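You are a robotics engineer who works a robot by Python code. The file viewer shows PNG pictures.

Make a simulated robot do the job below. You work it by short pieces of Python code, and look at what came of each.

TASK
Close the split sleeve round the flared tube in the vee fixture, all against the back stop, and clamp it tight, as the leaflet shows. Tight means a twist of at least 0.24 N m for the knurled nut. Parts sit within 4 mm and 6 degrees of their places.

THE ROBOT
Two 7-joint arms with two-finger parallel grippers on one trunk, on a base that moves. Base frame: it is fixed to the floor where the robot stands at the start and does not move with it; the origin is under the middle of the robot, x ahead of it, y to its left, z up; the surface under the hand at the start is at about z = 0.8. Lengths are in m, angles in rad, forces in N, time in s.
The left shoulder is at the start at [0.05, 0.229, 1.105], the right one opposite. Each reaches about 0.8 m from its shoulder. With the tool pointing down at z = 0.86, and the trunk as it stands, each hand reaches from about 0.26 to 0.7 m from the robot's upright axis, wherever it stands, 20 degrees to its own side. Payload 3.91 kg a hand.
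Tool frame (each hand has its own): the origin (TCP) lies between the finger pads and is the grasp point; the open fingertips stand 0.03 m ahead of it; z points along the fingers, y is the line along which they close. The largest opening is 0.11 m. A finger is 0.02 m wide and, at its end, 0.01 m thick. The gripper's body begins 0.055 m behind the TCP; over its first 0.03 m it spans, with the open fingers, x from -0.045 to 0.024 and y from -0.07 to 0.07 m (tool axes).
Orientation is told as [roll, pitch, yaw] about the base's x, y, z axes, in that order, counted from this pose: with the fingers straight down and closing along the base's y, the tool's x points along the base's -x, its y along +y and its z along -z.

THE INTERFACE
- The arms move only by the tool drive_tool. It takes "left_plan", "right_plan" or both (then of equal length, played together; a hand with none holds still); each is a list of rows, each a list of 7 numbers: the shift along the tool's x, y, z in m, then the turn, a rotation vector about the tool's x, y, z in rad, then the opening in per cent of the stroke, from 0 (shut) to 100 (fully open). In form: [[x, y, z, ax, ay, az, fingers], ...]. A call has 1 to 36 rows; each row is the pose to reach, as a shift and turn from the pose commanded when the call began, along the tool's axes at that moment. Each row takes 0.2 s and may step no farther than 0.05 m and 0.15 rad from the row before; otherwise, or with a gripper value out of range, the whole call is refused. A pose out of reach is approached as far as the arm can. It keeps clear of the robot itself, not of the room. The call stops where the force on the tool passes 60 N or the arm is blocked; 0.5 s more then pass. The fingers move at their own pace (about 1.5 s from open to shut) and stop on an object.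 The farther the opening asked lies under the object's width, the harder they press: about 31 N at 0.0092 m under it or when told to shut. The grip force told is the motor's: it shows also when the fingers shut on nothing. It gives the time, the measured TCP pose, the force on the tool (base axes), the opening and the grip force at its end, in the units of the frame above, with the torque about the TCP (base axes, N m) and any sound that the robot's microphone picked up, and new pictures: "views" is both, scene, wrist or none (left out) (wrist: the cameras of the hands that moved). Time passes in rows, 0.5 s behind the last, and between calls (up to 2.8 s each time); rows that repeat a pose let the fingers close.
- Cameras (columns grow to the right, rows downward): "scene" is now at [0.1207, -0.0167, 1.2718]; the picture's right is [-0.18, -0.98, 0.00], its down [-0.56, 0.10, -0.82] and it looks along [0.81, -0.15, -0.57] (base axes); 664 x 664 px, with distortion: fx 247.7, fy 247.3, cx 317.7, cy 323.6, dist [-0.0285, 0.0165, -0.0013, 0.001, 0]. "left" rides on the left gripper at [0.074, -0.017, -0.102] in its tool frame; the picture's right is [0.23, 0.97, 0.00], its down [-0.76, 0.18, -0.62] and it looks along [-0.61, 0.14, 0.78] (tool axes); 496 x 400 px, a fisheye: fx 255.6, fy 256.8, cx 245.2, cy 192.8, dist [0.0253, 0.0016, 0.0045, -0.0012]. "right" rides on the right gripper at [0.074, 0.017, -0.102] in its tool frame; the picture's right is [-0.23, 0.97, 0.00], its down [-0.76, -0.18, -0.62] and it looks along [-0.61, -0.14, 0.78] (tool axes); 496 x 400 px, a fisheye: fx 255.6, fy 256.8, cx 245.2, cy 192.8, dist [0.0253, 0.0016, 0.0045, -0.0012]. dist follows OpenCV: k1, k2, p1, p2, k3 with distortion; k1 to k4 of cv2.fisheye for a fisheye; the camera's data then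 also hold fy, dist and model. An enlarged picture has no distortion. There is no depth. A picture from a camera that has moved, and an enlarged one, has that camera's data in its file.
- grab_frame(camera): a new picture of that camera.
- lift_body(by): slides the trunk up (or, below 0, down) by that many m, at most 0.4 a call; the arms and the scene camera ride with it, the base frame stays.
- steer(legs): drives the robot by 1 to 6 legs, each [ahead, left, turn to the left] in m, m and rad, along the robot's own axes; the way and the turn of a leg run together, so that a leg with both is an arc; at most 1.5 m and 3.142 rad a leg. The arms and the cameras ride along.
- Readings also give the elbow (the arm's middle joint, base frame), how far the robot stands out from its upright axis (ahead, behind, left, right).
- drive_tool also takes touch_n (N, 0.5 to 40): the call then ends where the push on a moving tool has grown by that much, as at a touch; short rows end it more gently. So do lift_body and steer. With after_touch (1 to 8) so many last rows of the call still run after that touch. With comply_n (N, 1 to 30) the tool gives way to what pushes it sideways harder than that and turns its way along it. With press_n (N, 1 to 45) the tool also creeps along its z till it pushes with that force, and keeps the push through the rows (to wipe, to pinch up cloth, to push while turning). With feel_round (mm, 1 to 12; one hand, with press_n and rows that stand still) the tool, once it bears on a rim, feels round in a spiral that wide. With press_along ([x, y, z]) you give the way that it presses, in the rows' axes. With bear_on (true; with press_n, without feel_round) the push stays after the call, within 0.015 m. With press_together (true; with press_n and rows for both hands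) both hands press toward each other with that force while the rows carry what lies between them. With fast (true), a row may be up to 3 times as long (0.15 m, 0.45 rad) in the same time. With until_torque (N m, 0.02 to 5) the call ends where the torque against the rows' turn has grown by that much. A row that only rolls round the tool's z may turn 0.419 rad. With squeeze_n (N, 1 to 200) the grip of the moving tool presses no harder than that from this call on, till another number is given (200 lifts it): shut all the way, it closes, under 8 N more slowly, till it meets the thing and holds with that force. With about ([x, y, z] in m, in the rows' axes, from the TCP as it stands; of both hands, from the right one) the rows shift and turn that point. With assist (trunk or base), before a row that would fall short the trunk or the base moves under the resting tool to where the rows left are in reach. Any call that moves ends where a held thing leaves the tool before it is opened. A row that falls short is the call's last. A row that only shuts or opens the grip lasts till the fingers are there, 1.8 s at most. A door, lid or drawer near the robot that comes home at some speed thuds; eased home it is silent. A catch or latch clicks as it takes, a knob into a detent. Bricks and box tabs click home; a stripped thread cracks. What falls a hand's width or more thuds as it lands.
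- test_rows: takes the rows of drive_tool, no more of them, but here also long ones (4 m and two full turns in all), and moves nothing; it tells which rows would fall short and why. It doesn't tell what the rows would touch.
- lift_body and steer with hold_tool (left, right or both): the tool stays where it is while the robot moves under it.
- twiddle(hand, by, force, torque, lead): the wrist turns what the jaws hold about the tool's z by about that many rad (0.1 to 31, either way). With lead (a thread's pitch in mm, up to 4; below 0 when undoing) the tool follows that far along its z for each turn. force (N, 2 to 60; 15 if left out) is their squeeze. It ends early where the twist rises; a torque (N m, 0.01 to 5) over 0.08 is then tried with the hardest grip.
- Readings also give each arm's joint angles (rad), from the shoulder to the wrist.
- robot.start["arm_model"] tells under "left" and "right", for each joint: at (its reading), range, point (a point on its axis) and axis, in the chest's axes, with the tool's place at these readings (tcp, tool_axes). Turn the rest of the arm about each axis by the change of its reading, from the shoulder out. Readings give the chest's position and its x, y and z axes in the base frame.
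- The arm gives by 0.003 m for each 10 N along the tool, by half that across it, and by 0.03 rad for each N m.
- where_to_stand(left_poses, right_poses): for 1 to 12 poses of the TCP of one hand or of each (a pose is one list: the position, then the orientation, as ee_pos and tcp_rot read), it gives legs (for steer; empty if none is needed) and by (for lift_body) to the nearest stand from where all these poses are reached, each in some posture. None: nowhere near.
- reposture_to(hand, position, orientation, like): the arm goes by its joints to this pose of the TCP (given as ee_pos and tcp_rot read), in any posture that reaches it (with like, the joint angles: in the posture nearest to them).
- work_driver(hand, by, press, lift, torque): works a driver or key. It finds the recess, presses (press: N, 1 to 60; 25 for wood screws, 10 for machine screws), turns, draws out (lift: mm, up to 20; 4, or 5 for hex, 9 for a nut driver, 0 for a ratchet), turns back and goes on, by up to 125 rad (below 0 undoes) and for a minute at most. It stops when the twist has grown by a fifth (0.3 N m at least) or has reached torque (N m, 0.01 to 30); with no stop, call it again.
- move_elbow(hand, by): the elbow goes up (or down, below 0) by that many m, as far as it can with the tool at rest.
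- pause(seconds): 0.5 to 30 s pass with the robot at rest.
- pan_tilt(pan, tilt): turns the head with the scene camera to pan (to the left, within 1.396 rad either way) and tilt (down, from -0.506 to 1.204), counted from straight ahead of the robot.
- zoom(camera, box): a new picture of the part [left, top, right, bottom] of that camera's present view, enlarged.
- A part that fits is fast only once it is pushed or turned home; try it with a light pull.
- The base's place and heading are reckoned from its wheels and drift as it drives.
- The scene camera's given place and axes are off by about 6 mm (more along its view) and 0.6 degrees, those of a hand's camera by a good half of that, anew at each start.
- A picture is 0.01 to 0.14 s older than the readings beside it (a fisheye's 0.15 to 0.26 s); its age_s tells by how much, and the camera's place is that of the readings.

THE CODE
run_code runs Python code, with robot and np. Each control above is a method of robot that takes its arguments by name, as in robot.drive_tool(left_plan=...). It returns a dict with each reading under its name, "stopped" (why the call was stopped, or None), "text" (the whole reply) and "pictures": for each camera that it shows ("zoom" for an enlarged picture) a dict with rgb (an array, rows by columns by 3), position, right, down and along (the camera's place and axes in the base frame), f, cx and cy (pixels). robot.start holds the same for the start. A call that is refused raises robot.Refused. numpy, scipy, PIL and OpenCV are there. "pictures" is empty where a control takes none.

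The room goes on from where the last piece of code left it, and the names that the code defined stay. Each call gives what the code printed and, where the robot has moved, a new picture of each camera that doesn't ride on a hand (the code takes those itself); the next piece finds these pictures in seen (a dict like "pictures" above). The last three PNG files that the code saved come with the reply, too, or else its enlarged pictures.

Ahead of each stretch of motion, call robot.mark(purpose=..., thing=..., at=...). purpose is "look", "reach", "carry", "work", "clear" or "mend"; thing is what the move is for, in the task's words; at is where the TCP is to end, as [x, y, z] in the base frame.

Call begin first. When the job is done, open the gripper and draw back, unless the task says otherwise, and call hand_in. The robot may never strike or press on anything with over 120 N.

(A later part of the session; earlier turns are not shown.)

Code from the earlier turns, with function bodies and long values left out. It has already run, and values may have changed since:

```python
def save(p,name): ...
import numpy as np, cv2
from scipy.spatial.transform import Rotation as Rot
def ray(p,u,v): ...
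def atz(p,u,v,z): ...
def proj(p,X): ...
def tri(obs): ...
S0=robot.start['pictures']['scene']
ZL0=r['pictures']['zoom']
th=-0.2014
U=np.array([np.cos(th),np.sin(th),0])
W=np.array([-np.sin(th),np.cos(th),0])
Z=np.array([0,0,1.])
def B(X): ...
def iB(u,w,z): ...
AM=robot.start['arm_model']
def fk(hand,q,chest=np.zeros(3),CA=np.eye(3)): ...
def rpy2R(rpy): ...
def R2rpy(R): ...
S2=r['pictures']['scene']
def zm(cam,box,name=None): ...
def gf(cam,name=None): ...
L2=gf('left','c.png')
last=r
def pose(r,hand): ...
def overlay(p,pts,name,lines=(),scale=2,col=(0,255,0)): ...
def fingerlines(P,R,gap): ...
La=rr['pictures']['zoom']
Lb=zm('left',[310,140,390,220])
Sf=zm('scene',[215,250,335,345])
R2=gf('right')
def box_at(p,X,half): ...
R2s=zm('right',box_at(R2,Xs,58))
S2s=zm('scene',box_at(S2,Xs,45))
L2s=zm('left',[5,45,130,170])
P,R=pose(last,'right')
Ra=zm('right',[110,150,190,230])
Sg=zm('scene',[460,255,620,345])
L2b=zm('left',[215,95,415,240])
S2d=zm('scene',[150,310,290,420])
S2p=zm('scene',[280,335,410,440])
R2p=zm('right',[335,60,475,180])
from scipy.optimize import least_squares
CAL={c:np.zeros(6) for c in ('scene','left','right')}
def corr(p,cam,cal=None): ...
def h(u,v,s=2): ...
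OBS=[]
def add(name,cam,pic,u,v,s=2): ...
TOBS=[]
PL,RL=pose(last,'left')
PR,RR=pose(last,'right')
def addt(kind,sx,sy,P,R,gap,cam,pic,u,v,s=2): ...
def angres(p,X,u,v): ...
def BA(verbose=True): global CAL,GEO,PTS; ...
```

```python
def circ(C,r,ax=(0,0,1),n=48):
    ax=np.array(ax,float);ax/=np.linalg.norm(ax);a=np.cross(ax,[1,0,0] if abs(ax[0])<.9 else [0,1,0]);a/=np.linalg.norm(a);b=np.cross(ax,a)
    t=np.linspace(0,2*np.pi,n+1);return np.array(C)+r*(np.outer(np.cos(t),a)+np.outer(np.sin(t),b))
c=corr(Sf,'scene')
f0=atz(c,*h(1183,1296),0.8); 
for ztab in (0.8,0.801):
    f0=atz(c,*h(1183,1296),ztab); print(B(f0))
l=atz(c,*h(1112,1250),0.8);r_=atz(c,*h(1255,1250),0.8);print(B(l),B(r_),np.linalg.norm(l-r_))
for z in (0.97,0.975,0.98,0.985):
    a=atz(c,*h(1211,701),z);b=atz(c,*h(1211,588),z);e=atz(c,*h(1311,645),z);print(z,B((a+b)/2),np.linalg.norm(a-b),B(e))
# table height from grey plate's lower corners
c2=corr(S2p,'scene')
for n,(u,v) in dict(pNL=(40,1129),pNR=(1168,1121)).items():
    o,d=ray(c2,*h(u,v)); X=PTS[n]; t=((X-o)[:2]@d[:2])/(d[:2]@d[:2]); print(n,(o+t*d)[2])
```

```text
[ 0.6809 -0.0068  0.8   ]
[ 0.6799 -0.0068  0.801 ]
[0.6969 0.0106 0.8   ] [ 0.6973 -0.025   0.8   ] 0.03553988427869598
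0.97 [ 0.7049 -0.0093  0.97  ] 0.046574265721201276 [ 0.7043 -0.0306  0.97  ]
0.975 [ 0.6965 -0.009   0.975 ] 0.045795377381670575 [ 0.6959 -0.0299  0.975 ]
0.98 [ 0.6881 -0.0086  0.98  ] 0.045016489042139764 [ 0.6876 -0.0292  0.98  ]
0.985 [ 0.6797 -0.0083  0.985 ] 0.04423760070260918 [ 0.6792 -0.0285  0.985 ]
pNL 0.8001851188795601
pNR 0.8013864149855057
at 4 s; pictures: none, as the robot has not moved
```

```python
from scipy.spatial.transform import Slerp
from scipy.interpolate import PchipInterpolator, CubicSpline
def unit(v): v=np.array(v,float); return v/np.linalg.norm(v)
def Rdown(yaw): return rpy2R([0,0,th+yaw])
def Rzx(z,x):
    z=unit(z);x=unit(np.array(x)-z*(z@x));return np.stack([x,np.cross(z,x),z],1)
OPEN={'left':100,'right':100}
def pct(g): return float(np.clip(g/0.11*100,0,100))
def mkpath(hand,wps,n=None,vmax=0.04,wmax=0.13,start=None):
    """wps: list of (P,R,open%) ; smooth spline with ease in/out; returns list of (P,R,o)"""
    P0,R0=pose(last,hand) if start is None else start
    Ps=[P0]+[np.array(w[0]) for w in wps];Rs=[R0]+[w[1] for w in wps];Os=[OPEN[hand]]+[w[2] for w in wps]
    d=[max(np.linalg.norm(Ps[i+1]-Ps[i])/vmax,Rot.from_matrix(Rs[i].T@Rs[i+1]).magnitude()/wmax,1e-3) for i in range(len(wps))]
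    s=np.concatenate([[0],np.cumsum(d)])
    fp=PchipInterpolator(s,np.array(Ps)) if len(s)>2 else (lambda t: np.array([Ps[0]+(Ps[1]-Ps[0])*x/s[-1] for x in t]))
    fr=Slerp(s,Rot.from_matrix(np.array(Rs)))
    if n is None: n=int(np.ceil(s[-1]))+2
    k=min(2.5,n/2); v=np.minimum(1,np.minimum((np.arange(n)+.75)/k,(n-np.arange(n)-.25)/k)); t=np.clip(np.cumsum(v)/v.sum()*s[-1],0,s[-1])
    return list(zip(fp(t),fr(t).as_matrix(),np.interp(t,s,Os)))
def rows(hand,path,start=None):
    P0,R0=pose(last,hand) if start is None else start
    return [list(map(float,np.concatenate([R0.T@(P-P0),Rot.from_matrix(R0.T@R).as_rotvec(),[o]]))) for P,R,o in path]
def handpts(gap=0.11):
    pts=[(x,s*(gap/2+t),0.03) for x in(-.01,.01) for s in(-1,1) for t in(0,.011)]
    pts+=[(x,y,z) for x in(-.045,.024) for y in(-.07,.07) for z in(-.055,-.11)]
    pts+=[(0.095,y,z) for y in(-.035,.035) for z in(-.09,-.13)]
    pts+=[(0.05*np.cos(a),0.05*np.sin(a),-.19) for a in np.arange(0,6.28,.785)]
    return np.array(pts)
def lowest(path):
    return [B(min((P+handpts(o*0.0011)@R.T),key=lambda x:x[2])).round(3).tolist() for P,R,o in path]
def show(r,hands=('left','right')):
    print('stopped:',r['stopped'],'clock',r.get('clock'))
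    for hd in hands:
        print(hd,'B',B(r[hd+'_ee_pos']),'rpy',np.array(r[hd+'_tcp_rot'])-[0,0,th],'F',r[hd+'_contact_force'],'T',r[hd+'_torque'],'gap',r[hd+'_finger_gap'],'grip',r[hd+'_grip_force'],'q',r[hd+'_joint angles'])
    std=set(robot.start.keys())
    ex=[l for l in r['text'].split('\n') if l.split(':')[0] not in std]
    print(ex)
def go(left=None,right=None,**kw):
    global last
    a={}
    if left is not None: a['left_plan']=rows('left',left)
    if right is not None: a['right_plan']=rows('right',right)
    r=robot.drive_tool(**a,**kw); last=r
    if left is not None: OPEN['left']=left[-1][2]
    if right is not None: OPEN['right']=right[-1][2]
    show(r,[hd for hd,x in(('left',left),('right',right)) if x is not None]); return r
def test(left=None,right=None):
    a={}
    if left is not None: a['left_plan']=rows('left',left)
    if right is not None: a['right_plan']=rows('right',right)
    print(robot.test_rows(**a)['text'])
al=np.radians(15);ph=np.radians(-45)
zt=np.cos(al)*(np.cos(ph)*U+np.sin(ph)*W)-np.sin(al)*Z
Rt=Rzx(zt,Z); Ct=iB(0.698,-0.008,0.9675); Pt=Ct-0.008*zt
pl=mkpath('left',[(Pt-0.07*zt,Rt,75)])
print(len(pl),lowest(pl))
shA=(PTS['sNL']+PTS['sNR'])/2; shB=(PTS['sFL']+PTS['sFR'])/2; shd=unit((shB-shA)*[1,1,0]); yaw_s=np.arctan2(shd[1],shd[0])-th
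Ps=shA+0.052*shd; Ps[2]=0.8565
pr=mkpath('right',[(Ps+0.075*Z,Rdown(yaw_s),60)],n=len(pl))
test(pl,pr)
# placing postures, tested as if the fixture stood ahead
Rp=Rzx(-np.cos(al)*Z+np.sin(al)*W,-W)
test(left=[(Pt,Rt,75),(Pt+0.15*Z,Rt,40),(iB(0.575,0.0,0.97),Rp,40),(iB(0.575,-0.02,0.88),Rp,40)])
test(right=[(Ps,Rdown(0),60),(Ps+.15*Z,Rdown(0),60),(iB(0.575,0.1,0.98),Rdown(-np.pi/2),40),(iB(0.575,0.1,0.89),Rdown(-np.pi/2),40)])
```

```text
22 [[0.54, 0.147, 1.004], [0.539, 0.143, 0.999], [0.538, 0.138, 0.992], [0.537, 0.132, 0.985], [0.536, 0.125, 0.98], [0.536, 0.117, 0.974], [0.537, 0.108, 0.97], [0.538, 0.099, 0.966], [0.54, 0.089, 0.963], [0.543, 0.079, 0.961], [0.546, 0.069, 0.959], [0.551, 0.059, 0.958], [0.556, 0.05, 0.958], [0.562, 0.04, 0.958], [0.569, 0.031, 0.959], [0.577, 0.022, 0.96], [0.586, 0.014, 0.962], [0.539, 0.081, 0.96], [0.541, 0.068, 0.959], [0.545, 0.055, 0.958], [0.548, 0.046, 0.958], [0.648, 0.141, 0.958]]
every row is in reach
every row is in reach
right hand would fall short: row 1, 3, 4 (row 1: joint 1, 2 at its end (1 is at the shoulder); short by 0.009 m and 0.0 rad; the last pose is in reach with the trunk moved by 0.1 m; with assist the robot looks for a place from which the rows are in reach)
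at 4 s; pictures: scene
```

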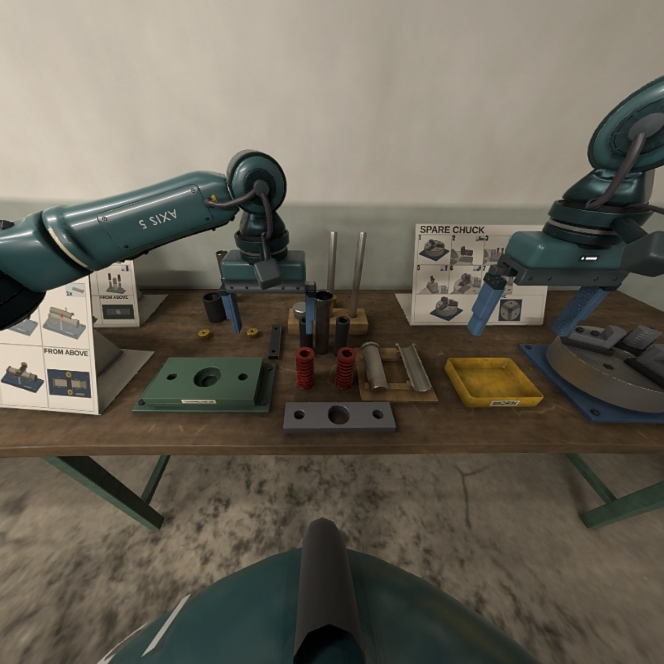

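```python
def chest(r): return np.array(r['chest position']),np.array(r['chest axes']).T
def ik(hand,P,R,q0,r=None,wq=0.01,qref=None):
    c,A=chest(last if r is None else r);rg=np.array(AM[hand]['range']);qref=q0 if qref is None else qref
    def f(q):
        p,T,_=fk(hand,q,c,A);return np.concatenate([(p-P)*10,Rot.from_matrix(T@R.T).as_rotvec()*2,wq*(q-qref)])
    s=least_squares(f,np.clip(q0,rg[:,0]+.031,rg[:,1]-.031),bounds=(rg[:,0]+.03,rg[:,1]-.03));return s.x,np.linalg.norm(s.fun[:6])
c,A=chest(last);qr=np.array(last['right_joint angles'])
print(fk('right',qr,c,A)[0],last['right_ee_pos'])
rng=np.random.default_rng(0);sols=[]
Pg=Ps+0.13*Z
rg=np.array(AM['right']['range'])
for i in range(60):
    q0=rng.uniform(rg[:,0],rg[:,1]);q0[1]=rng.uniform(0,1.5)
    q,e=ik('right',Pg,Rdown(yaw_s),q0,wq=0.002)
    if e<0.005: sols.append(q)
P0,_=pose(last,'right')
out=[]
for q in sols:
    tr=[fk('right',qr+(q-qr)*t,c,A) for t in np.linspace(0,1,21)]
    dev=max(np.linalg.norm(np.cross(p-P0,unit(Pg-P0))) for p,_,_ in tr); low=min((p+handpts()@T.T)[:,2].min() for p,T,_ in tr)
    out.append((dev,low,q,B(tr[-1][2][3])))
for o in sorted(out,key=lambda o:o[0])[:40]: print(round(o[0],3),round(o[1],3),o[2].round(2),o[3].round(2))
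```

```text
[ 0.4071 -0.3595  1.083 ] [0.4073, -0.3586, 1.0837]
0.166 0.872 [ 2.18  0.59 -2.29  1.5  -1.03  1.3  -2.49] [ 0.35 -0.38  1.25]
0.168 0.874 [ 2.14  0.62 -2.22  1.5  -1.08  1.34 -2.46] [ 0.35 -0.39  1.23]
0.176 0.879 [ 2.03  0.68 -2.04  1.5  -1.2   1.44 -2.42] [ 0.36 -0.4   1.21]
0.18 0.883 [ 1.94  0.71 -1.9   1.5  -1.29  1.51 -2.39] [ 0.36 -0.41  1.19]
0.19 0.89 [ 1.71  0.73 -1.55  1.5  -1.47  1.69 -2.36] [ 0.37 -0.41  1.14]
0.193 0.892 [ 1.63  0.73 -1.43  1.5  -1.54  1.75 -2.35] [ 0.37 -0.41  1.12]
0.195 0.894 [ 1.56  0.72 -1.33  1.5  -1.6   1.81 -2.35] [ 0.37 -0.41  1.11]
0.197 0.895 [ 1.51  0.71 -1.25  1.5  -1.64  1.85 -2.36] [ 0.38 -0.41  1.1 ]
0.204 0.896 [ 1.36  0.65 -1.02  1.5  -1.78  1.98 -2.38] [ 0.38 -0.4   1.06]
0.216 0.904 [ 2.31  0.47 -2.54  1.5   2.32 -1.17  0.55] [ 0.35 -0.35  1.28]
0.216 0.904 [ 2.31  0.47 -2.54  1.5   2.32 -1.17  0.55] [ 0.35 -0.35  1.28]
0.219 0.907 [ 2.29  0.49 -2.51  1.5   2.29 -1.19  0.56] [ 0.35 -0.36  1.28]
0.242 0.956 [-0.98  2.54  0.88  1.5   2.09 -1.32  0.67] [ 0.35 -0.39  1.24]
0.242 0.956 [-0.98  2.54  0.88  1.5   2.09 -1.32  0.67] [ 0.35 -0.39  1.24]
0.251 0.956 [-1.07  2.48  1.04  1.5   1.98 -1.41  0.71] [ 0.36 -0.4   1.22]
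0.256 0.956 [-1.12  2.46  1.12  1.5   1.93 -1.45  0.73] [ 0.36 -0.4   1.21]
0.333 0.936 [ 1.42  0.68 -1.11  1.5   1.42 -1.93  0.78] [ 0.38 -0.4   1.07]
0.338 0.936 [ 1.37  0.65 -1.02  1.5   1.36 -1.98  0.77] [ 0.38 -0.4   1.06]
0.338 0.936 [ 1.37  0.65 -1.02  1.5   1.36 -1.98  0.77] [ 0.38 -0.4   1.06]
0.338 0.936 [ 1.37  0.65 -1.02  1.5   1.36 -1.98  0.77] [ 0.38 -0.4   1.06]
0.338 0.936 [ 1.37  0.65 -1.02  1.5   1.36 -1.98  0.77] [ 0.38 -0.4   1.06]
0.338 0.936 [ 1.37  0.65 -1.02  1.5   1.36 -1.98  0.77] [ 0.38 -0.4   1.06]
0.338 0.936 [ 1.37  0.65 -1.02  1.5   1.36 -1.98  0.77] [ 0.38 -0.4   1.06]
0.338 0.936 [ 1.37  0.65 -1.02  1.5   1.36 -1.98  0.77] [ 0.38 -0.4   1.06]
0.338 0.936 [ 1.37  0.65 -1.02  1.5   1.36 -1.98  0.77] [ 0.38 -0.4   1.06]
0.338 0.936 [ 1.37  0.65 -1.02  1.5   1.36 -1.98  0.77] [ 0.38 -0.4   1.06]
at 4 s; pictures: none, as the robot has not moved
```

```python
for dz in (0.13,0.18,0.22):
  for qq in ([2.03,0.68,-2.04,1.5,-1.2,1.44,-2.42],):
    q,e=ik('right',Ps+dz*Z,Rdown(yaw_s),np.array(qq),wq=0.002)
    print(dz,q,e)
    for t in np.linspace(0,1,9):
        p,T,J=fk('right',qr+(q-qr)*t,c,A); print('  ',B(p).round(3),B(T[:,2]).round(2),'low',round((p+handpts()@T.T)[:,2].min(),3),'elbow',B(J[3]).round(2))
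```

```text
0.13 [ 2.0319  0.6759 -2.0393  1.4979 -1.2018  1.4401 -2.418 ] 1.1309871458208377e-08
   [ 0.471 -0.271  1.083] [-0.  0. -1.] low 1.053 elbow [ 0.22 -0.44  1.31]
   [ 0.463 -0.366  1.092] [ 0.11  0.12 -0.99] low 1.052 elbow [ 0.16 -0.48  1.27]
   [ 0.451 -0.423  1.062] [ 0.18  0.28 -0.94] low 1.012 elbow [ 0.12 -0.51  1.21]
   [ 0.458 -0.43   1.013] [ 0.19  0.44 -0.88] low 0.955 elbow [ 0.12 -0.53  1.15]
   [ 0.485 -0.393  0.969] [ 0.14  0.56 -0.82] low 0.906 elbow [ 0.16 -0.53  1.09]
   [ 0.519 -0.33   0.945] [ 0.04  0.6  -0.8 ] low 0.882 elbow [ 0.22 -0.52  1.07]
   [ 0.547 -0.265  0.942] [-0.06  0.52 -0.85] low 0.882 elbow [ 0.29 -0.49  1.09]
   [ 0.571 -0.224  0.953] [-0.09  0.31 -0.95] low 0.904 elbow [ 0.34 -0.45  1.14]
   [ 0.597 -0.222  0.986] [-0. -0. -1.] low 0.956 elbow [ 0.36 -0.4   1.21]
0.18 [ 2.1038  0.6584 -2.0048  1.4442 -1.1494  1.5421 -2.4434] 4.305370981460566e-07
   [ 0.471 -0.271  1.083] [-0.  0. -1.] low 1.053 elbow [ 0.22 -0.44  1.31]
   [ 0.462 -0.367  1.096] [ 0.11  0.13 -0.99] low 1.056 elbow [ 0.15 -0.48  1.27]
   [ 0.45  -0.424  1.071] [ 0.18  0.29 -0.94] low 1.02 elbow [ 0.12 -0.51  1.21]
   [ 0.457 -0.432  1.026] [ 0.2   0.46 -0.87] low 0.967 elbow [ 0.12 -0.53  1.15]
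   [ 0.486 -0.395  0.988] [ 0.14  0.58 -0.8 ] low 0.924 elbow [ 0.16 -0.53  1.09]
   [ 0.521 -0.333  0.97 ] [ 0.03  0.62 -0.78] low 0.906 elbow [ 0.23 -0.52  1.07]
   [ 0.551 -0.269  0.974] [-0.07  0.53 -0.84] low 0.913 elbow [ 0.29 -0.49  1.09]
   [ 0.575 -0.227  0.994] [-0.09  0.32 -0.94] low 0.944 elbow [ 0.34 -0.45  1.15]
   [ 0.597 -0.222  1.036] [ 0.  0. -1.] low 1.006 elbow [ 0.35 -0.4   1.23]
0.22 [ 2.1558  0.6338 -1.9784  1.3804 -1.1114  1.6253 -2.4684] 8.433102384617312e-07
   [ 0.471 -0.271  1.083] [-0.  0. -1.] low 1.053 elbow [ 0.22 -0.44  1.31]
   [ 0.462 -0.368  1.1  ] [ 0.11  0.13 -0.99] low 1.06 elbow [ 0.15 -0.48  1.27]
   [ 0.449 -0.426  1.078] [ 0.19  0.3  -0.94] low 1.027 elbow [ 0.12 -0.51  1.21]
   [ 0.457 -0.434  1.036] [ 0.2   0.47 -0.86] low 0.976 elbow [ 0.12 -0.53  1.14]
   [ 0.487 -0.399  1.001] [ 0.14  0.6  -0.79] low 0.936 elbow [ 0.17 -0.53  1.09]
   [ 0.525 -0.336  0.988] [ 0.02  0.64 -0.77] low 0.923 elbow [ 0.23 -0.51  1.08]
   [ 0.555 -0.273  0.998] [-0.08  0.54 -0.84] low 0.937 elbow [ 0.3  -0.48  1.1 ]
   [ 0.578 -0.23   1.026] [-0.1   0.32 -0.94] low 0.975 elbow [ 0.34 -0.44  1.16]
   [ 0.597 -0.222  1.076] [ 0.  0. -1.] low 1.046 elbow [ 0.35 -0.39  1.24]
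at 4 s; pictures: none, as the robot has not moved
```

```python
robot.mark(purpose='reach',thing='lower sleeve half',at=Ps.tolist())
q,e=ik('right',Ps+0.16*Z,Rdown(yaw_s),np.array([2.08,0.66,-2.02,1.46,-1.17,1.5,-2.43]),wq=0.002)
try:
    r=robot.reposture_to(hand='right',position=(Ps+0.16*Z).tolist(),orientation=R2rpy(Rdown(yaw_s)).tolist(),like=q.tolist()); last=r; show(r); print(r['chest position'])
except robot.Refused as e: print('refused',e)
```

```text
stopped: None clock 9.1
left B [0.5302 0.0818 1.036 ] rpy [-0.001  -0.003  -0.0016] F [0.5, -0.6, -1.2] T [0.01, 0.0, 0.0] gap 0.1101 grip 0.0 q [1.719, 0.436, -1.384, 1.637, -1.417, 1.808, -1.909]
right B [ 0.5984 -0.2225  1.0166] rpy [-0.003  -0.001  -0.0136] F [-0.4, 0.0, -0.9] T [-0.02, 0.0, 0.02] gap 0.1102 grip 0.0 q [2.023, 0.688, -1.937, 1.475, -1.223, 1.541, -2.416]
[]
[0.0792, -0.0071, 1.1063]
at 9 s; pictures: scene
```

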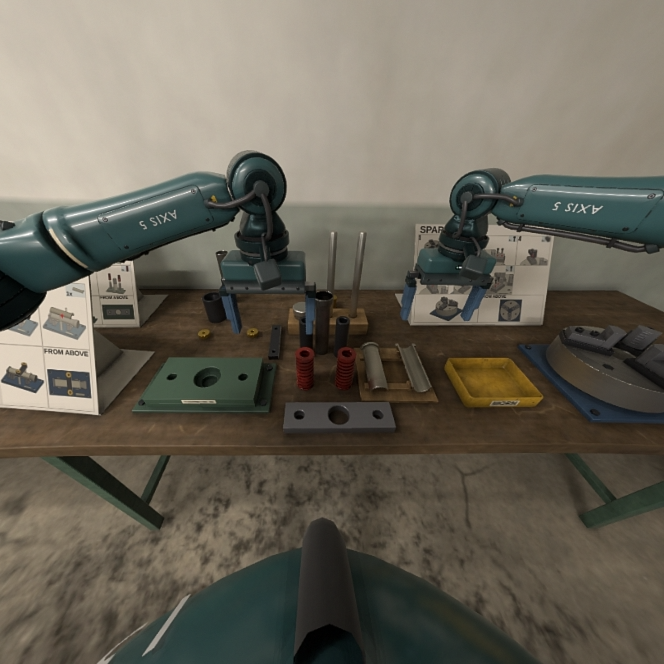

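```python
print(B(PL),S2['position'],S2d['position'],seen['scene']['position'])
pl=mkpath('left',[(Pt-0.065*zt,Rt,72)])
pr=mkpath('right',[(Ps+0.055*Z,Rdown(yaw_s),60)],n=len(pl))
test(pl,pr)
robot.mark(purpose='reach',thing='flared tube and lower sleeve half',at=Pt.tolist())
r=go(pl,pr)
L3=gf('left');R3=gf('right')
def tubelines(C,ax,L=0.174):  # C plain end
    return [circ(C+ax*s,rad,ax) for s,rad in((0,.018),(L-.028,.018),(L-.014,.023),(L,.023))]
overlay(corr(L3,'left'),[],'a.png',tubelines(iB(0.698,-0.008,0.8005),Z)+fingerlines(*pose(last,'left'),last['left_finger_gap']))
overlay(corr(R3,'right'),[PTS[k] for k in('sNL','sNR','sFL','sFR')],'b.png',fingerlines(*pose(last,'right'),last['right_finger_gap']))
```

```text
[0.5303 0.0817 1.0361] [ 0.198  -0.0321  1.2682] [ 0.198  -0.0321  1.2682] [ 0.1979 -0.032   1.2688]
every row is in reach
stopped: None clock 14.1
left B [0.6483 0.0409 0.9862] rpy [0.015  1.306  2.3724] F [0.5, -0.4, 0.8] T [-0.02, 0.0, 0.01] gap 0.0801 grip 0.1 q [1.009, 0.665, -1.079, 1.847, -2.438, 0.546, 0.483]
right B [ 0.5944 -0.2226  0.9121] rpy [ 0.002  -0.001  -0.0126] F [0.4, 0.1, 0.1] T [0.01, -0.01, -0.03] gap 0.0658 grip 0.0 q [1.874, 0.7, -2.033, 1.539, -1.323, 1.321, -2.379]
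["left joints allow a turn about the tool's z of: [4.189, -3.491]", "right joints allow a turn about the tool's z of: [5.411, -0.524]"]
at 14 s; pictures: scene, a.png, b.png
```

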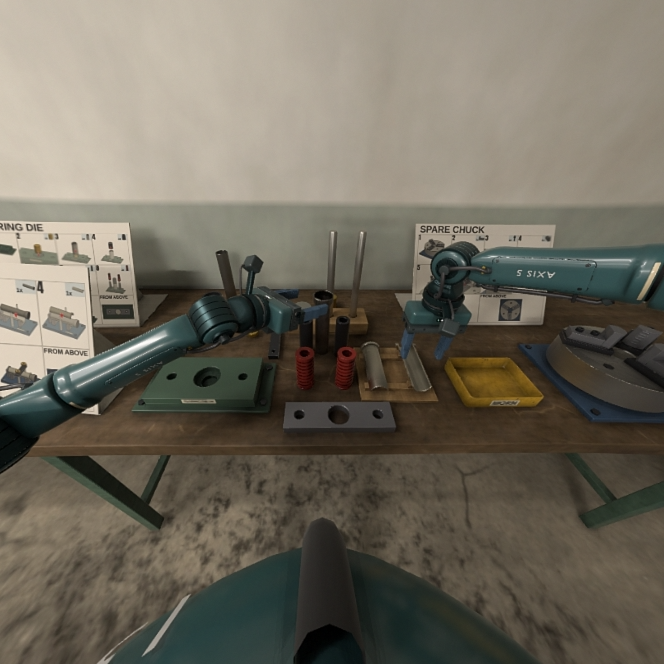

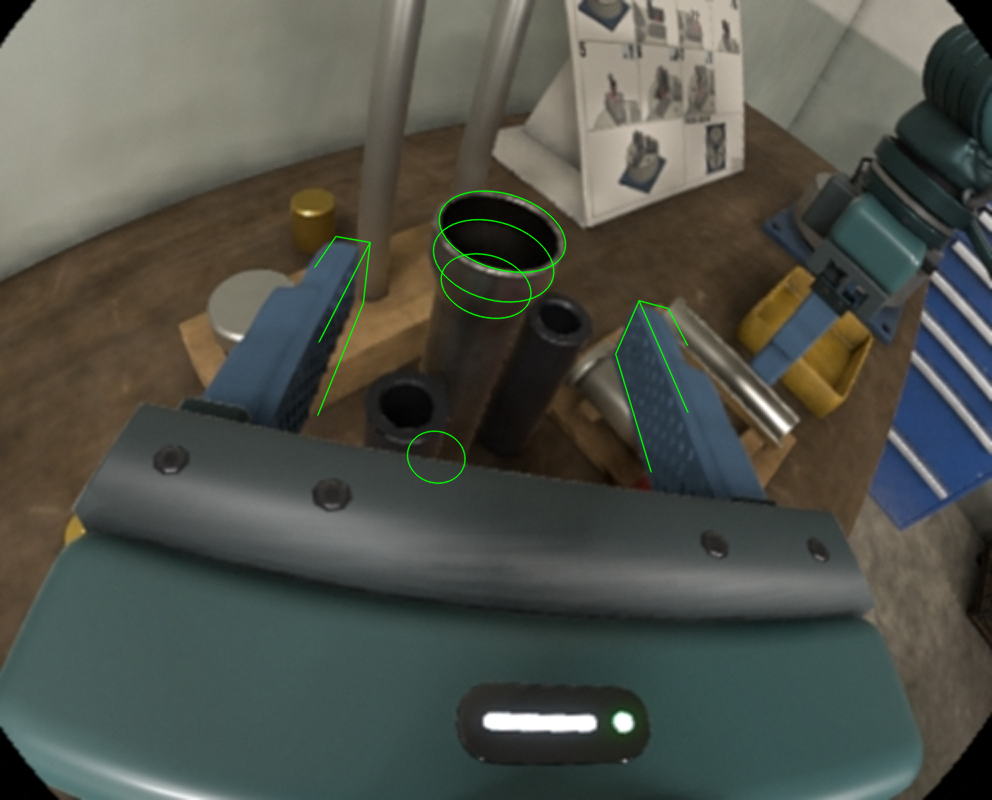

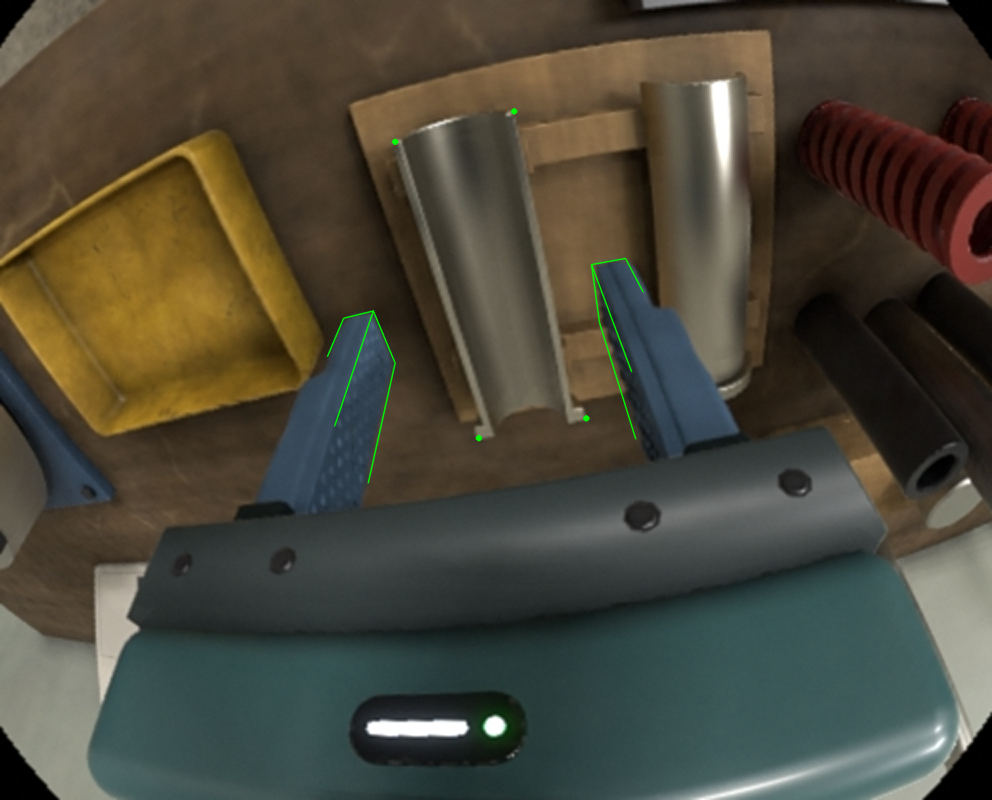

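```python
L3z=zm('left',[205,85,295,175]); overlay(corr(L3z,'left'),[],'a.png',tubelines(iB(0.698,-0.008,0.8005),Z))
R3z=zm('right',[160,45,340,230]); overlay(corr(R3z,'right'),[PTS[k] for k in('sNL','sNR','sFL','sFR')],'b.png')
save(zm('scene',[0,215,140,355]),'c.png')
```

```text
at 14 s; pictures: a.png, b.png, c.png
```

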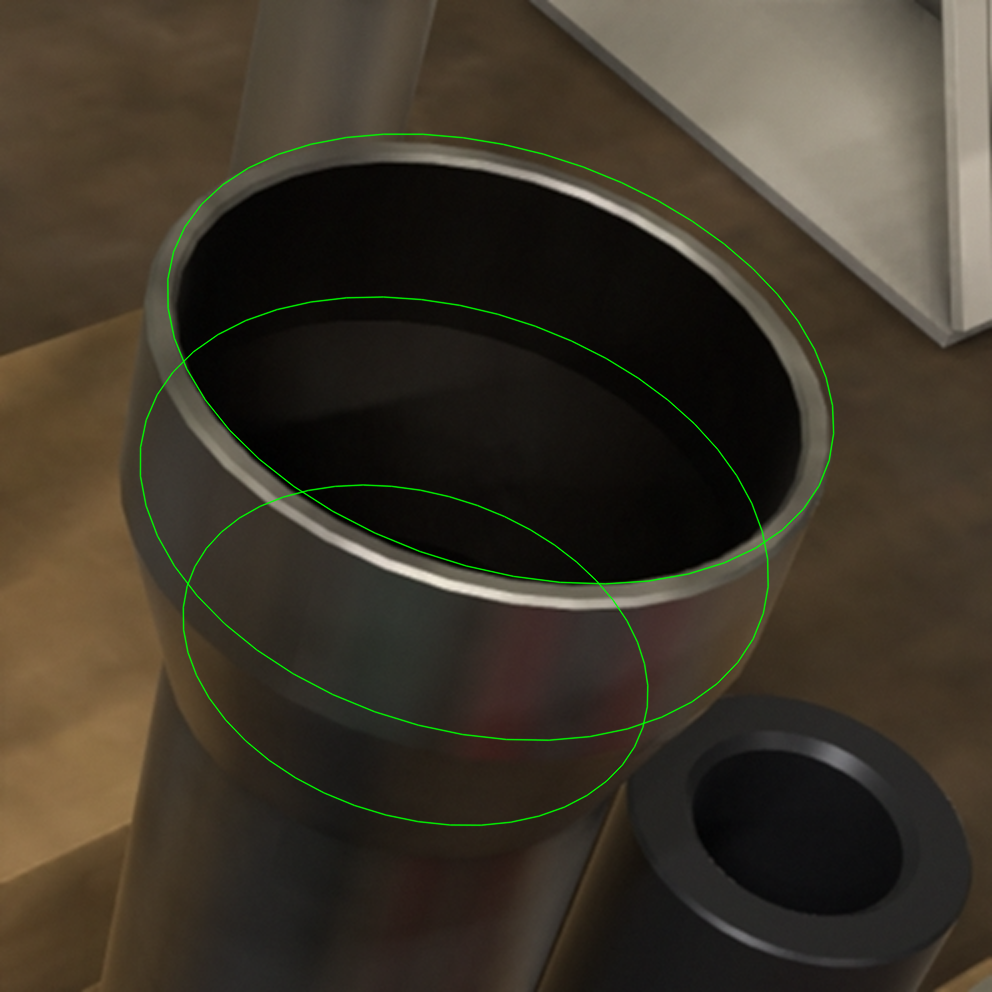

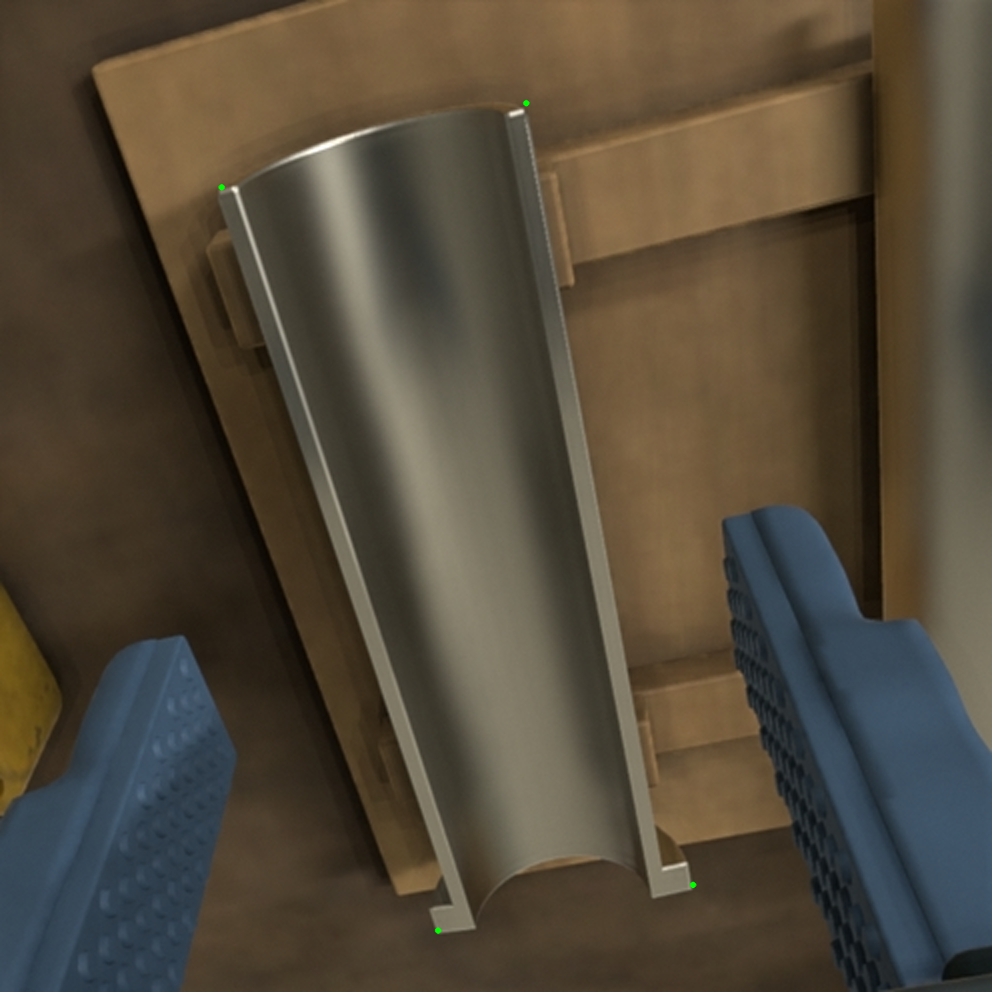

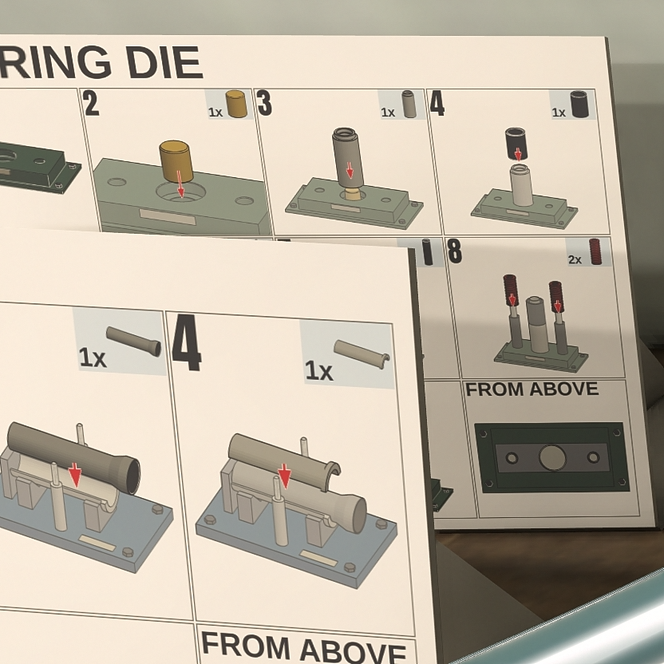

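```python
def fitcirc(obs,C0,r0,ax=Z,fixr=False,fixz=False):
    rays=[ray(p,*h(u,v)) for p,u,v in obs]
    def f(x):
        res=[]
        for o,d in rays:
            X=o+d*((x[:3]-o)@ax)/(d@ax); res.append(np.linalg.norm(X-x[:3])-x[3])
        res.append((x[3]-r0)*(10 if fixr else 0.01)); res.append((x[:3]-C0)@ax*(10 if fixz else 0.001))
        return res
    s=least_squares(f,np.r_[C0,r0],x_scale=0.001);return s.x[:3],s.x[3],np.array(s.fun)*1000
for n,u,v in [('sNR',220,191),('sNL',526,110),('sFR',437,932),('sFL',692,890)]: add(n,'right',R3z,u,v)
P,R=pose(last,'right');addt('tip',1,1,P,R,0.0658,'right',R3z,723,521);addt('tip',1,-1,P,R,0.0658,'right',R3z,184,635);addt('tip',-1,-1,P,R,0.0658,'right',R3z,237,757)
BA()
for n in('sNL','sNR','sFL','sFR'): print(n,B(PTS[n]))
a=corr(L3z,'left');b=corr(Sf,'scene')
C,rad,res=fitcirc([(a,145,310),(a,380,136),(a,831,440),(a,580,610),(a,300,520),(a,620,194),(b,1211,702),(b,1211,588),(b,1311,645)],iB(0.698,-0.008,0.974),0.023)
print(B(C),rad,res)
```

```text
{'scene': array([-0.0037, -0.0017,  0.0023,  0.0004,  0.0092, -0.0098]), 'left': array([-0.0009, -0.0001,  0.0015, -0.0069, -0.0054, -0.0027]), 'right': array([ 0.0014, -0.0038, -0.003 , -0.0149,  0.0027,  0.0043])} [ 0.0099  0.0008  0.03    0.0244 -0.0641  0.0457  0.0251]
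res mm mean 0.23368829977816769 max 0.8647409257307915
[(('tip', 1, 1, 'right'), np.float64(0.9)), (('tip', -1, 1, 'scene'), np.float64(0.8)), (('sprR', 'scene'), np.float64(0.8)), (('tip', 1, -1, 'right'), np.float64(0.7)), (('sFR', 'left'), np.float64(0.6)), (('tip', -1, -1, 'scene'), np.float64(0.6))]
sNL [ 0.5459 -0.2013  0.8381]
sNR [ 0.5453 -0.2424  0.8388]
sFL [ 0.6855 -0.1979  0.8395]
sFR [ 0.6847 -0.2499  0.8397]
[ 0.6972 -0.0059  0.9748] 0.023534005811753633 [-0.1745 -0.06   -0.0446  0.5423 -0.1254 -0.6058 -0.4775  0.3469  0.5987  0.0053  0.0008]
at 14 s; pictures: none, as the robot has not moved
```

```python
Ct=iB(0.6972,-0.006,0.968); Pt=Ct-0.008*zt
shA=(PTS['sNL']+PTS['sNR'])/2; shB=(PTS['sFL']+PTS['sFR'])/2; shd=unit((shB-shA)*[1,1,0]); yaw_s=np.arctan2(shd[1],shd[0])-th
Ps=shA+0.052*shd; Ps[2]=0.857
def hold(path,o,n=1): return path+[(path[-1][0],path[-1][1],o)]*n
pl=mkpath('left',[(Pt,Rt,60)],n=6); pr=mkpath('right',[(Ps,Rdown(yaw_s),52)],n=6)
pl=hold(hold(pl,60),0); pr=hold(hold(pr,52),0)
r=go(pl,pr)
L4=gf('left');R4=gf('right')
overlay(corr(L4,'left'),[],'a.png',tubelines(iB(0.6972,-0.006,0.8005),Z)+fingerlines(*pose(last,'left'),last['left_finger_gap']))
overlay(corr(R4,'right'),[PTS[k] for k in('sNL','sNR','sFL','sFR')],'b.png',fingerlines(*pose(last,'right'),last['right_finger_gap']))
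```

```text
stopped: None clock 16.7
left B [ 0.6923 -0.0002  0.9686] rpy [-0.013   1.311   2.3344] F [-0.9, 0.2, -0.3] T [0.02, -0.04, 0.01] gap 0.047 grip 30.9 q [1.056, 0.487, -1.127, 1.599, -2.414, 0.473, 0.394]
right B [ 0.5987 -0.2204  0.8565] rpy [-0.002   0.002  -0.0126] F [-0.5, -2.1, -0.1] T [-0.01, -0.02, 0.0] gap 0.0408 grip 30.8 q [1.763, 0.674, -2.053, 1.497, -1.384, 1.229, -2.375]
['left_mean force: [-0.02, -0.02, -0.23]', 'right_mean force: [-0.19, -1.41, 0.27]', "left joints allow a turn about the tool's z of: [4.189, -3.665]", "right joints allow a turn about the tool's z of: [5.411, -0.524]"]
at 17 s; pictures: scene, a.png, b.png
```

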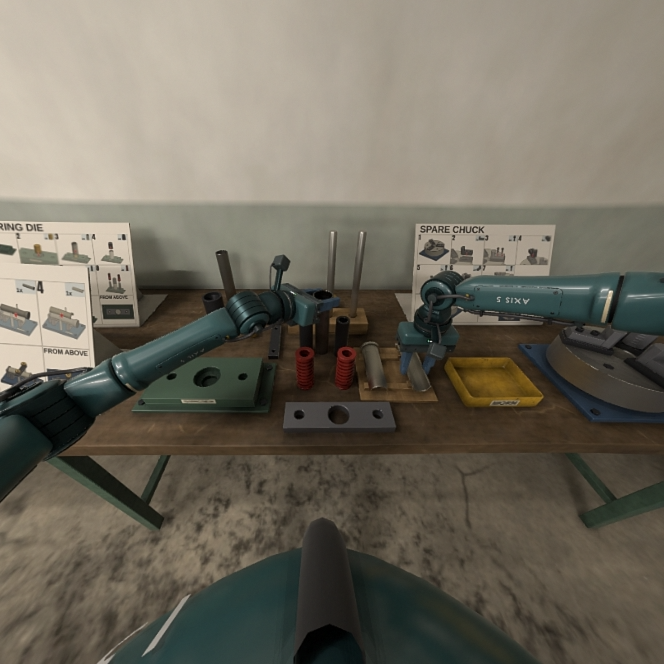

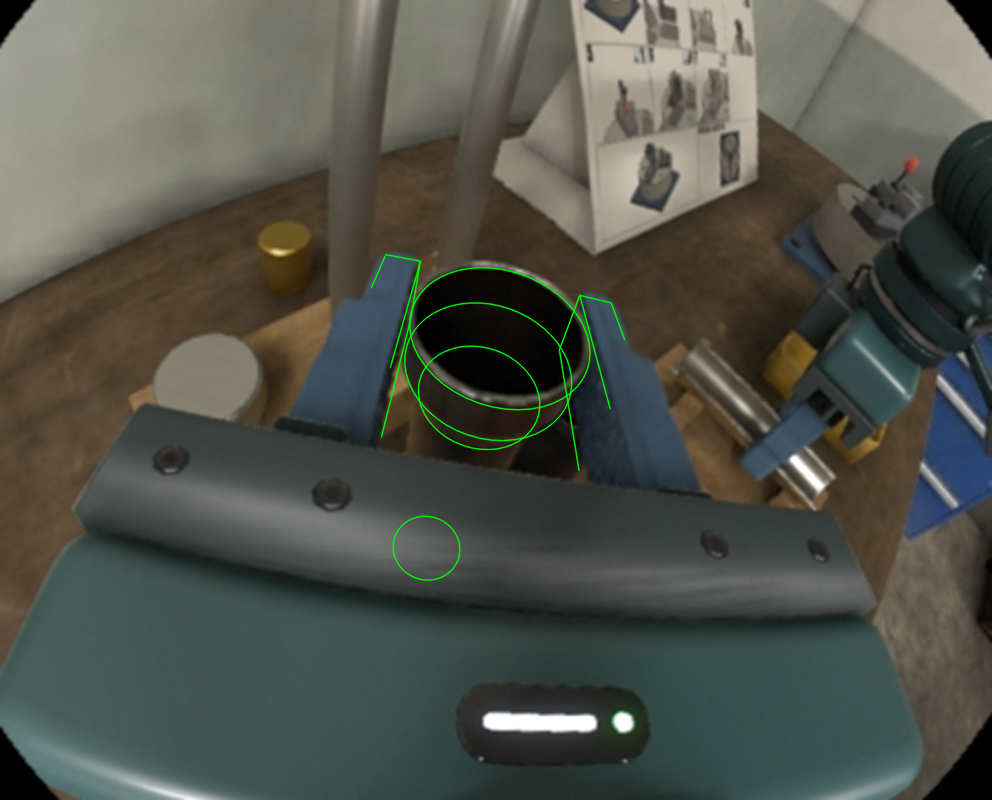

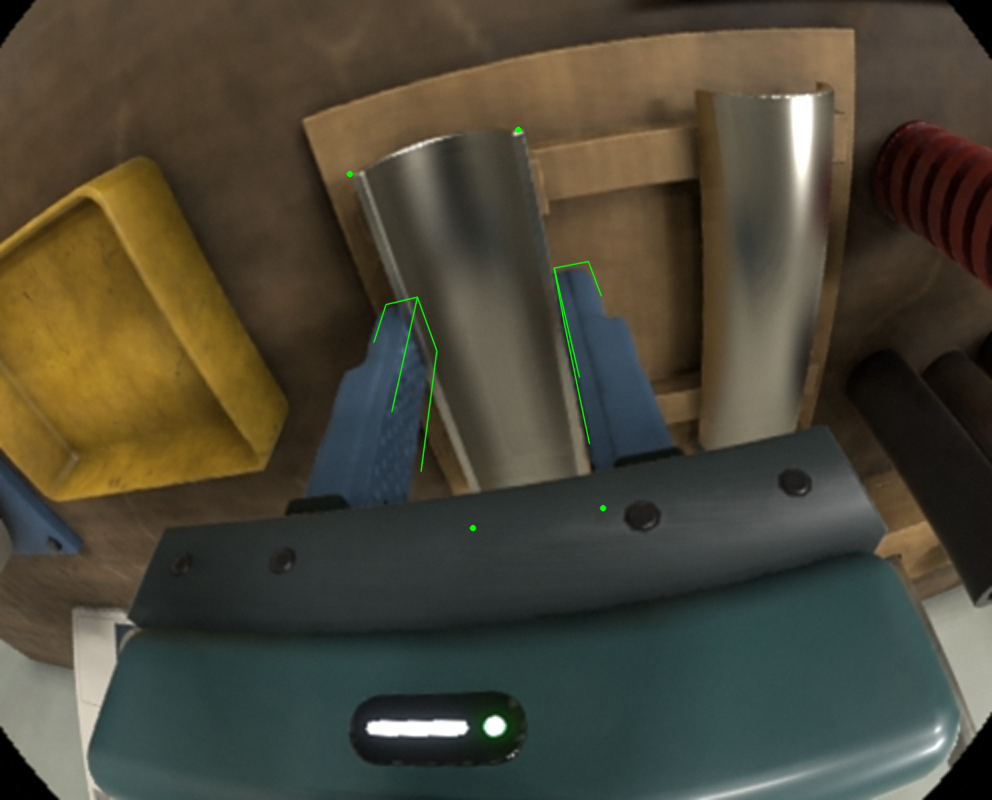

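```python
GL=pose(last,'left');GR=pose(last,'right')
z0=dict(S0);z0.update(f=952.5,fy=952.5,cx=1233.1,cy=324.9,dist=None)
Sl=zm('scene',[0,215,140,355])
X,e=tri([(corr(z0,'scene'),484,86),(corr(Sl,'scene'),410,248)]);print(B(X),e)
Sn=gf('scene');print(B(atz(corr(Sn,'scene'),101,414,0.8005)))
for z in (1.0,1.03,1.06): print(B(atz(corr(Sl,'scene'),410,248,z)),B(atz(corr(Sl,'scene'),605,37,z)))
R4z=zm('right',[160,50,320,210]); overlay(corr(R4z,'right'),[PTS[k] for k in('sNL','sNR','sFL','sFR')],'b.png',fingerlines(*GR,last['right_finger_gap']))
print(B(last['left_elbow']),B(last['right_elbow']),last['stands out'])
```

```text
[0.6473 0.4525 1.0627] [0.0005867139677291238, 0.0005867139677287433]
[0.4975 0.4595 0.8005]
[0.7818 0.5857 1.    ] [1.1816 0.7251 1.    ]
[0.7169 0.5213 1.03  ] [1.0719 0.6451 1.03  ]
[0.6521 0.457  1.06  ] [0.9623 0.5651 1.06  ]
[0.3812 0.3691 0.9762] [ 0.378  -0.4006  1.1442] [0.659, 0.295, 0.429, 0.482]
at 17 s; pictures: b.png
```

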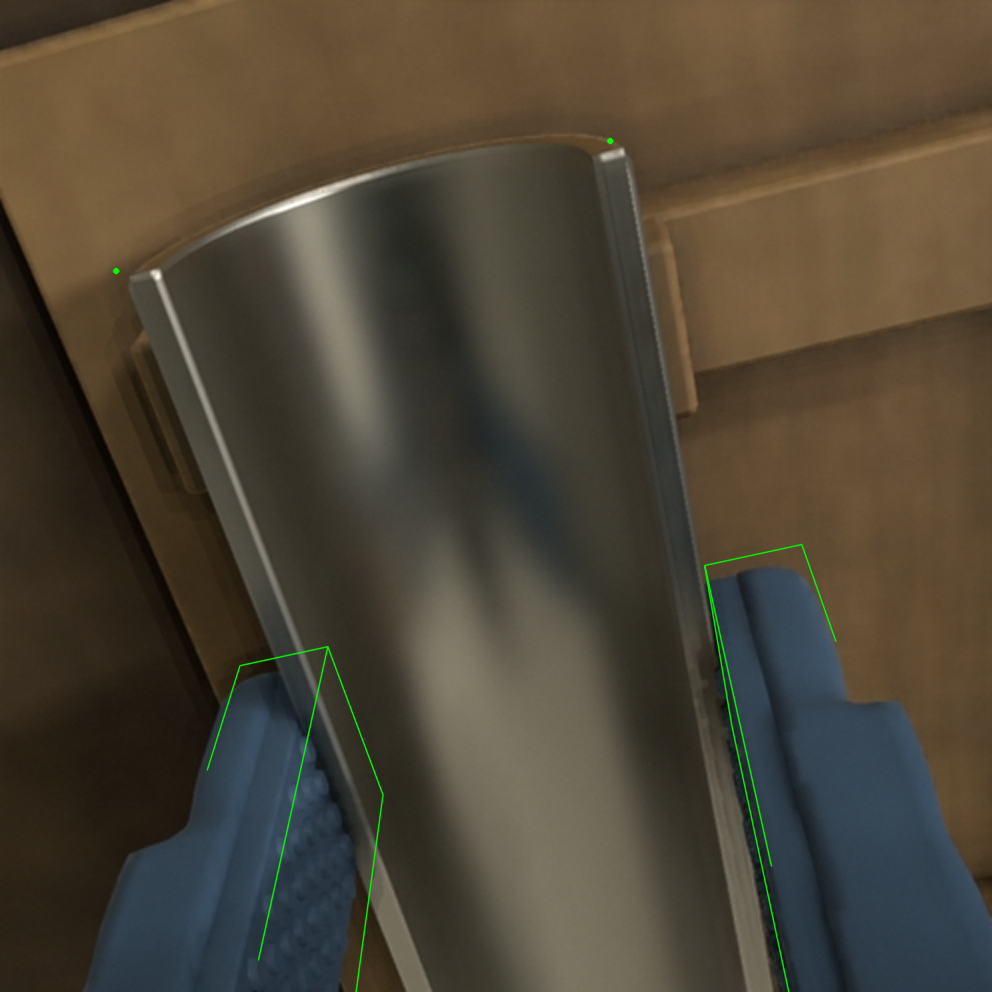

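```python
def totool(G,X): return G[1].T@(np.array(X)-G[0])
# shell in the right tool frame
cR=corr(R4z,'right'); a=atz(cR,*h(129,279),0.8385); b=atz(cR,*h(626,149),0.8385)
shA_t=totool(GR,(a+b)/2); print('plain end in tool',shA_t,np.linalg.norm(a-b),'collar',totool(GR,shB))
tubeA_t=totool(GL,iB(0.6972,-0.006,0.8005)); tubeax_t=GL[1].T@Z; print(tubeA_t,tubeax_t)
PL_,RL_=GL;PR_,RR_=GR
Rc=Rot.from_rotvec([0,0,np.radians(-15)]).as_matrix()@RL_
pl=mkpath('left',[(PL_+0.07*Z,RL_,0),(PL_+0.14*Z,RL_,0),(iB(0.50,0.10,1.14),Rc,0)],n=17)
pr=mkpath('right',[(PR_+0.06*Z,RR_,0),(iB(0.50,-0.17,1.06),Rdown(-np.pi/2),0)],n=17)
test(pl,pr)
print([B(p[0]).round(3).tolist() for p in pl])
robot.mark(purpose='carry',thing='lower sleeve half and flared tube',at=iB(0.575,1.2,0.89).tolist())
r=go(pl,pr); print(r['stands out'],B(r['left_elbow']),B(r['right_elbow']))
```

```text
plain end in tool [ 0.0522 -0.0012  0.0181] 0.04146005141116695 collar [-0.0865 -0.0024  0.0167]
[-0.1605  0.0011  0.0505] [ 0.9664 -0.0033 -0.2569]
every row is in reach
[[0.692, -0.0, 0.976], [0.692, -0.0, 0.993], [0.692, -0.0, 1.016], [0.692, -0.0, 1.04], [0.692, -0.0, 1.069], [0.692, -0.0, 1.096], [0.692, -0.0, 1.11], [0.689, 0.002, 1.116], [0.68, 0.006, 1.122], [0.666, 0.014, 1.127], [0.648, 0.023, 1.131], [0.625, 0.035, 1.134], [0.599, 0.049, 1.137], [0.569, 0.064, 1.139], [0.536, 0.081, 1.14], [0.511, 0.094, 1.14], [0.5, 0.1, 1.14]]
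stopped: None clock 20.6
left B [0.4991 0.0986 1.14  ] rpy [-0.009   1.31    2.0794] F [-0.4, -0.1, -3.0] T [0.02, 0.04, 0.04] gap 0.047 grip 31.3 q [1.25, 1.087, -0.88, 2.286, -1.613, 0.675, 0.188]
right B [ 0.5005 -0.1713  1.059 ] rpy [-0.001   0.003  -1.5746] F [0.7, 0.1, -1.7] T [0.06, 0.01, 0.03] gap 0.0408 grip 30.9 q [2.316, 0.709, -2.056, 1.847, -1.033, 1.473, -0.595]
["left joints allow a turn about the tool's z of: [3.142, -2.793]", "right joints allow a turn about the tool's z of: [3.84, -2.443]"]
[0.477, 0.295, 0.565, 0.488] [0.2827 0.5029 1.069 ] [ 0.3183 -0.4105  1.268 ]
at 21 s; pictures: scene
```

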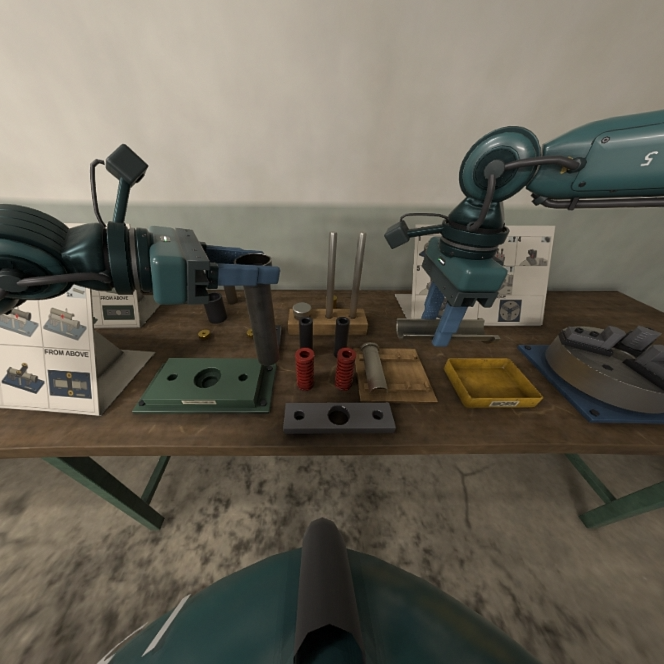

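```python
for dw in (0.02,0.06,0.10):
    print(dw)
    test(right=[(iB(0.575,0.009+dw,1.0),Rdown(-np.pi/2),0),(iB(0.575,0.009+dw,0.885),Rdown(-np.pi/2),0)],left=[(iB(0.5,0.3,1.14),Rc,0)]*2)
    test(left=[(iB(0.575,0.009+dw-0.125,1.0),Rp,0),(iB(0.575,0.009+dw-0.125,0.88),Rp,0)],right=[(iB(0.5,-0.35,1.06),Rdown(-np.pi/2),0)]*2)
print(B(np.r_[last['robot x, y, heading'][:2],0]),last['robot x, y, heading'])
```

```text
0.02
every row is in reach
every row is in reach
0.06
every row is in reach
every row is in reach
0.1
every row is in reach
every row is in reach
[0.0799 0.0093 0.    ] [0.0801, -0.0069, -0.204]
at 21 s; pictures: scene
```

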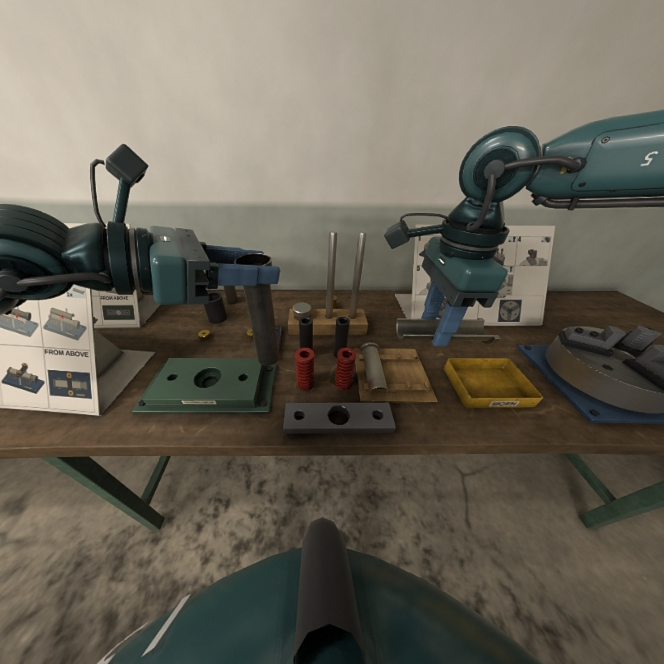

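```python
c=corr(ZL0,'left')
def zat(p,u,v,X):
    o,d=ray(p,u,v); t=((X-o)[:2]@d[:2])/(d[:2]@d[:2]); return o+t*d
pa=atz(c,277,281,0.815);print(B(pa),B(zat(c,352,352,pa)),B(zat(c,395,392,pa)))
for z in (0.9,0.92,0.95,0.98):
    a=atz(c,236,371,z);b=atz(c,319,354,z);print(z,B((a+b)/2),np.linalg.norm(a-b))
```

```text
[0.6286 1.1732 0.815 ] [0.6245 1.1742 0.8786] [0.6221 1.1748 0.9104]
0.9 [0.6409 1.0578 0.9   ] 0.05429776381805706
0.92 [0.6168 0.9792 0.92  ] 0.04969073223082626
0.95 [0.5808 0.8615 0.95  ] 0.04278018484998032
0.98 [0.5448 0.7437 0.98  ] 0.03586963746913408
at 21 s; pictures: none, as the robot has not moved
```

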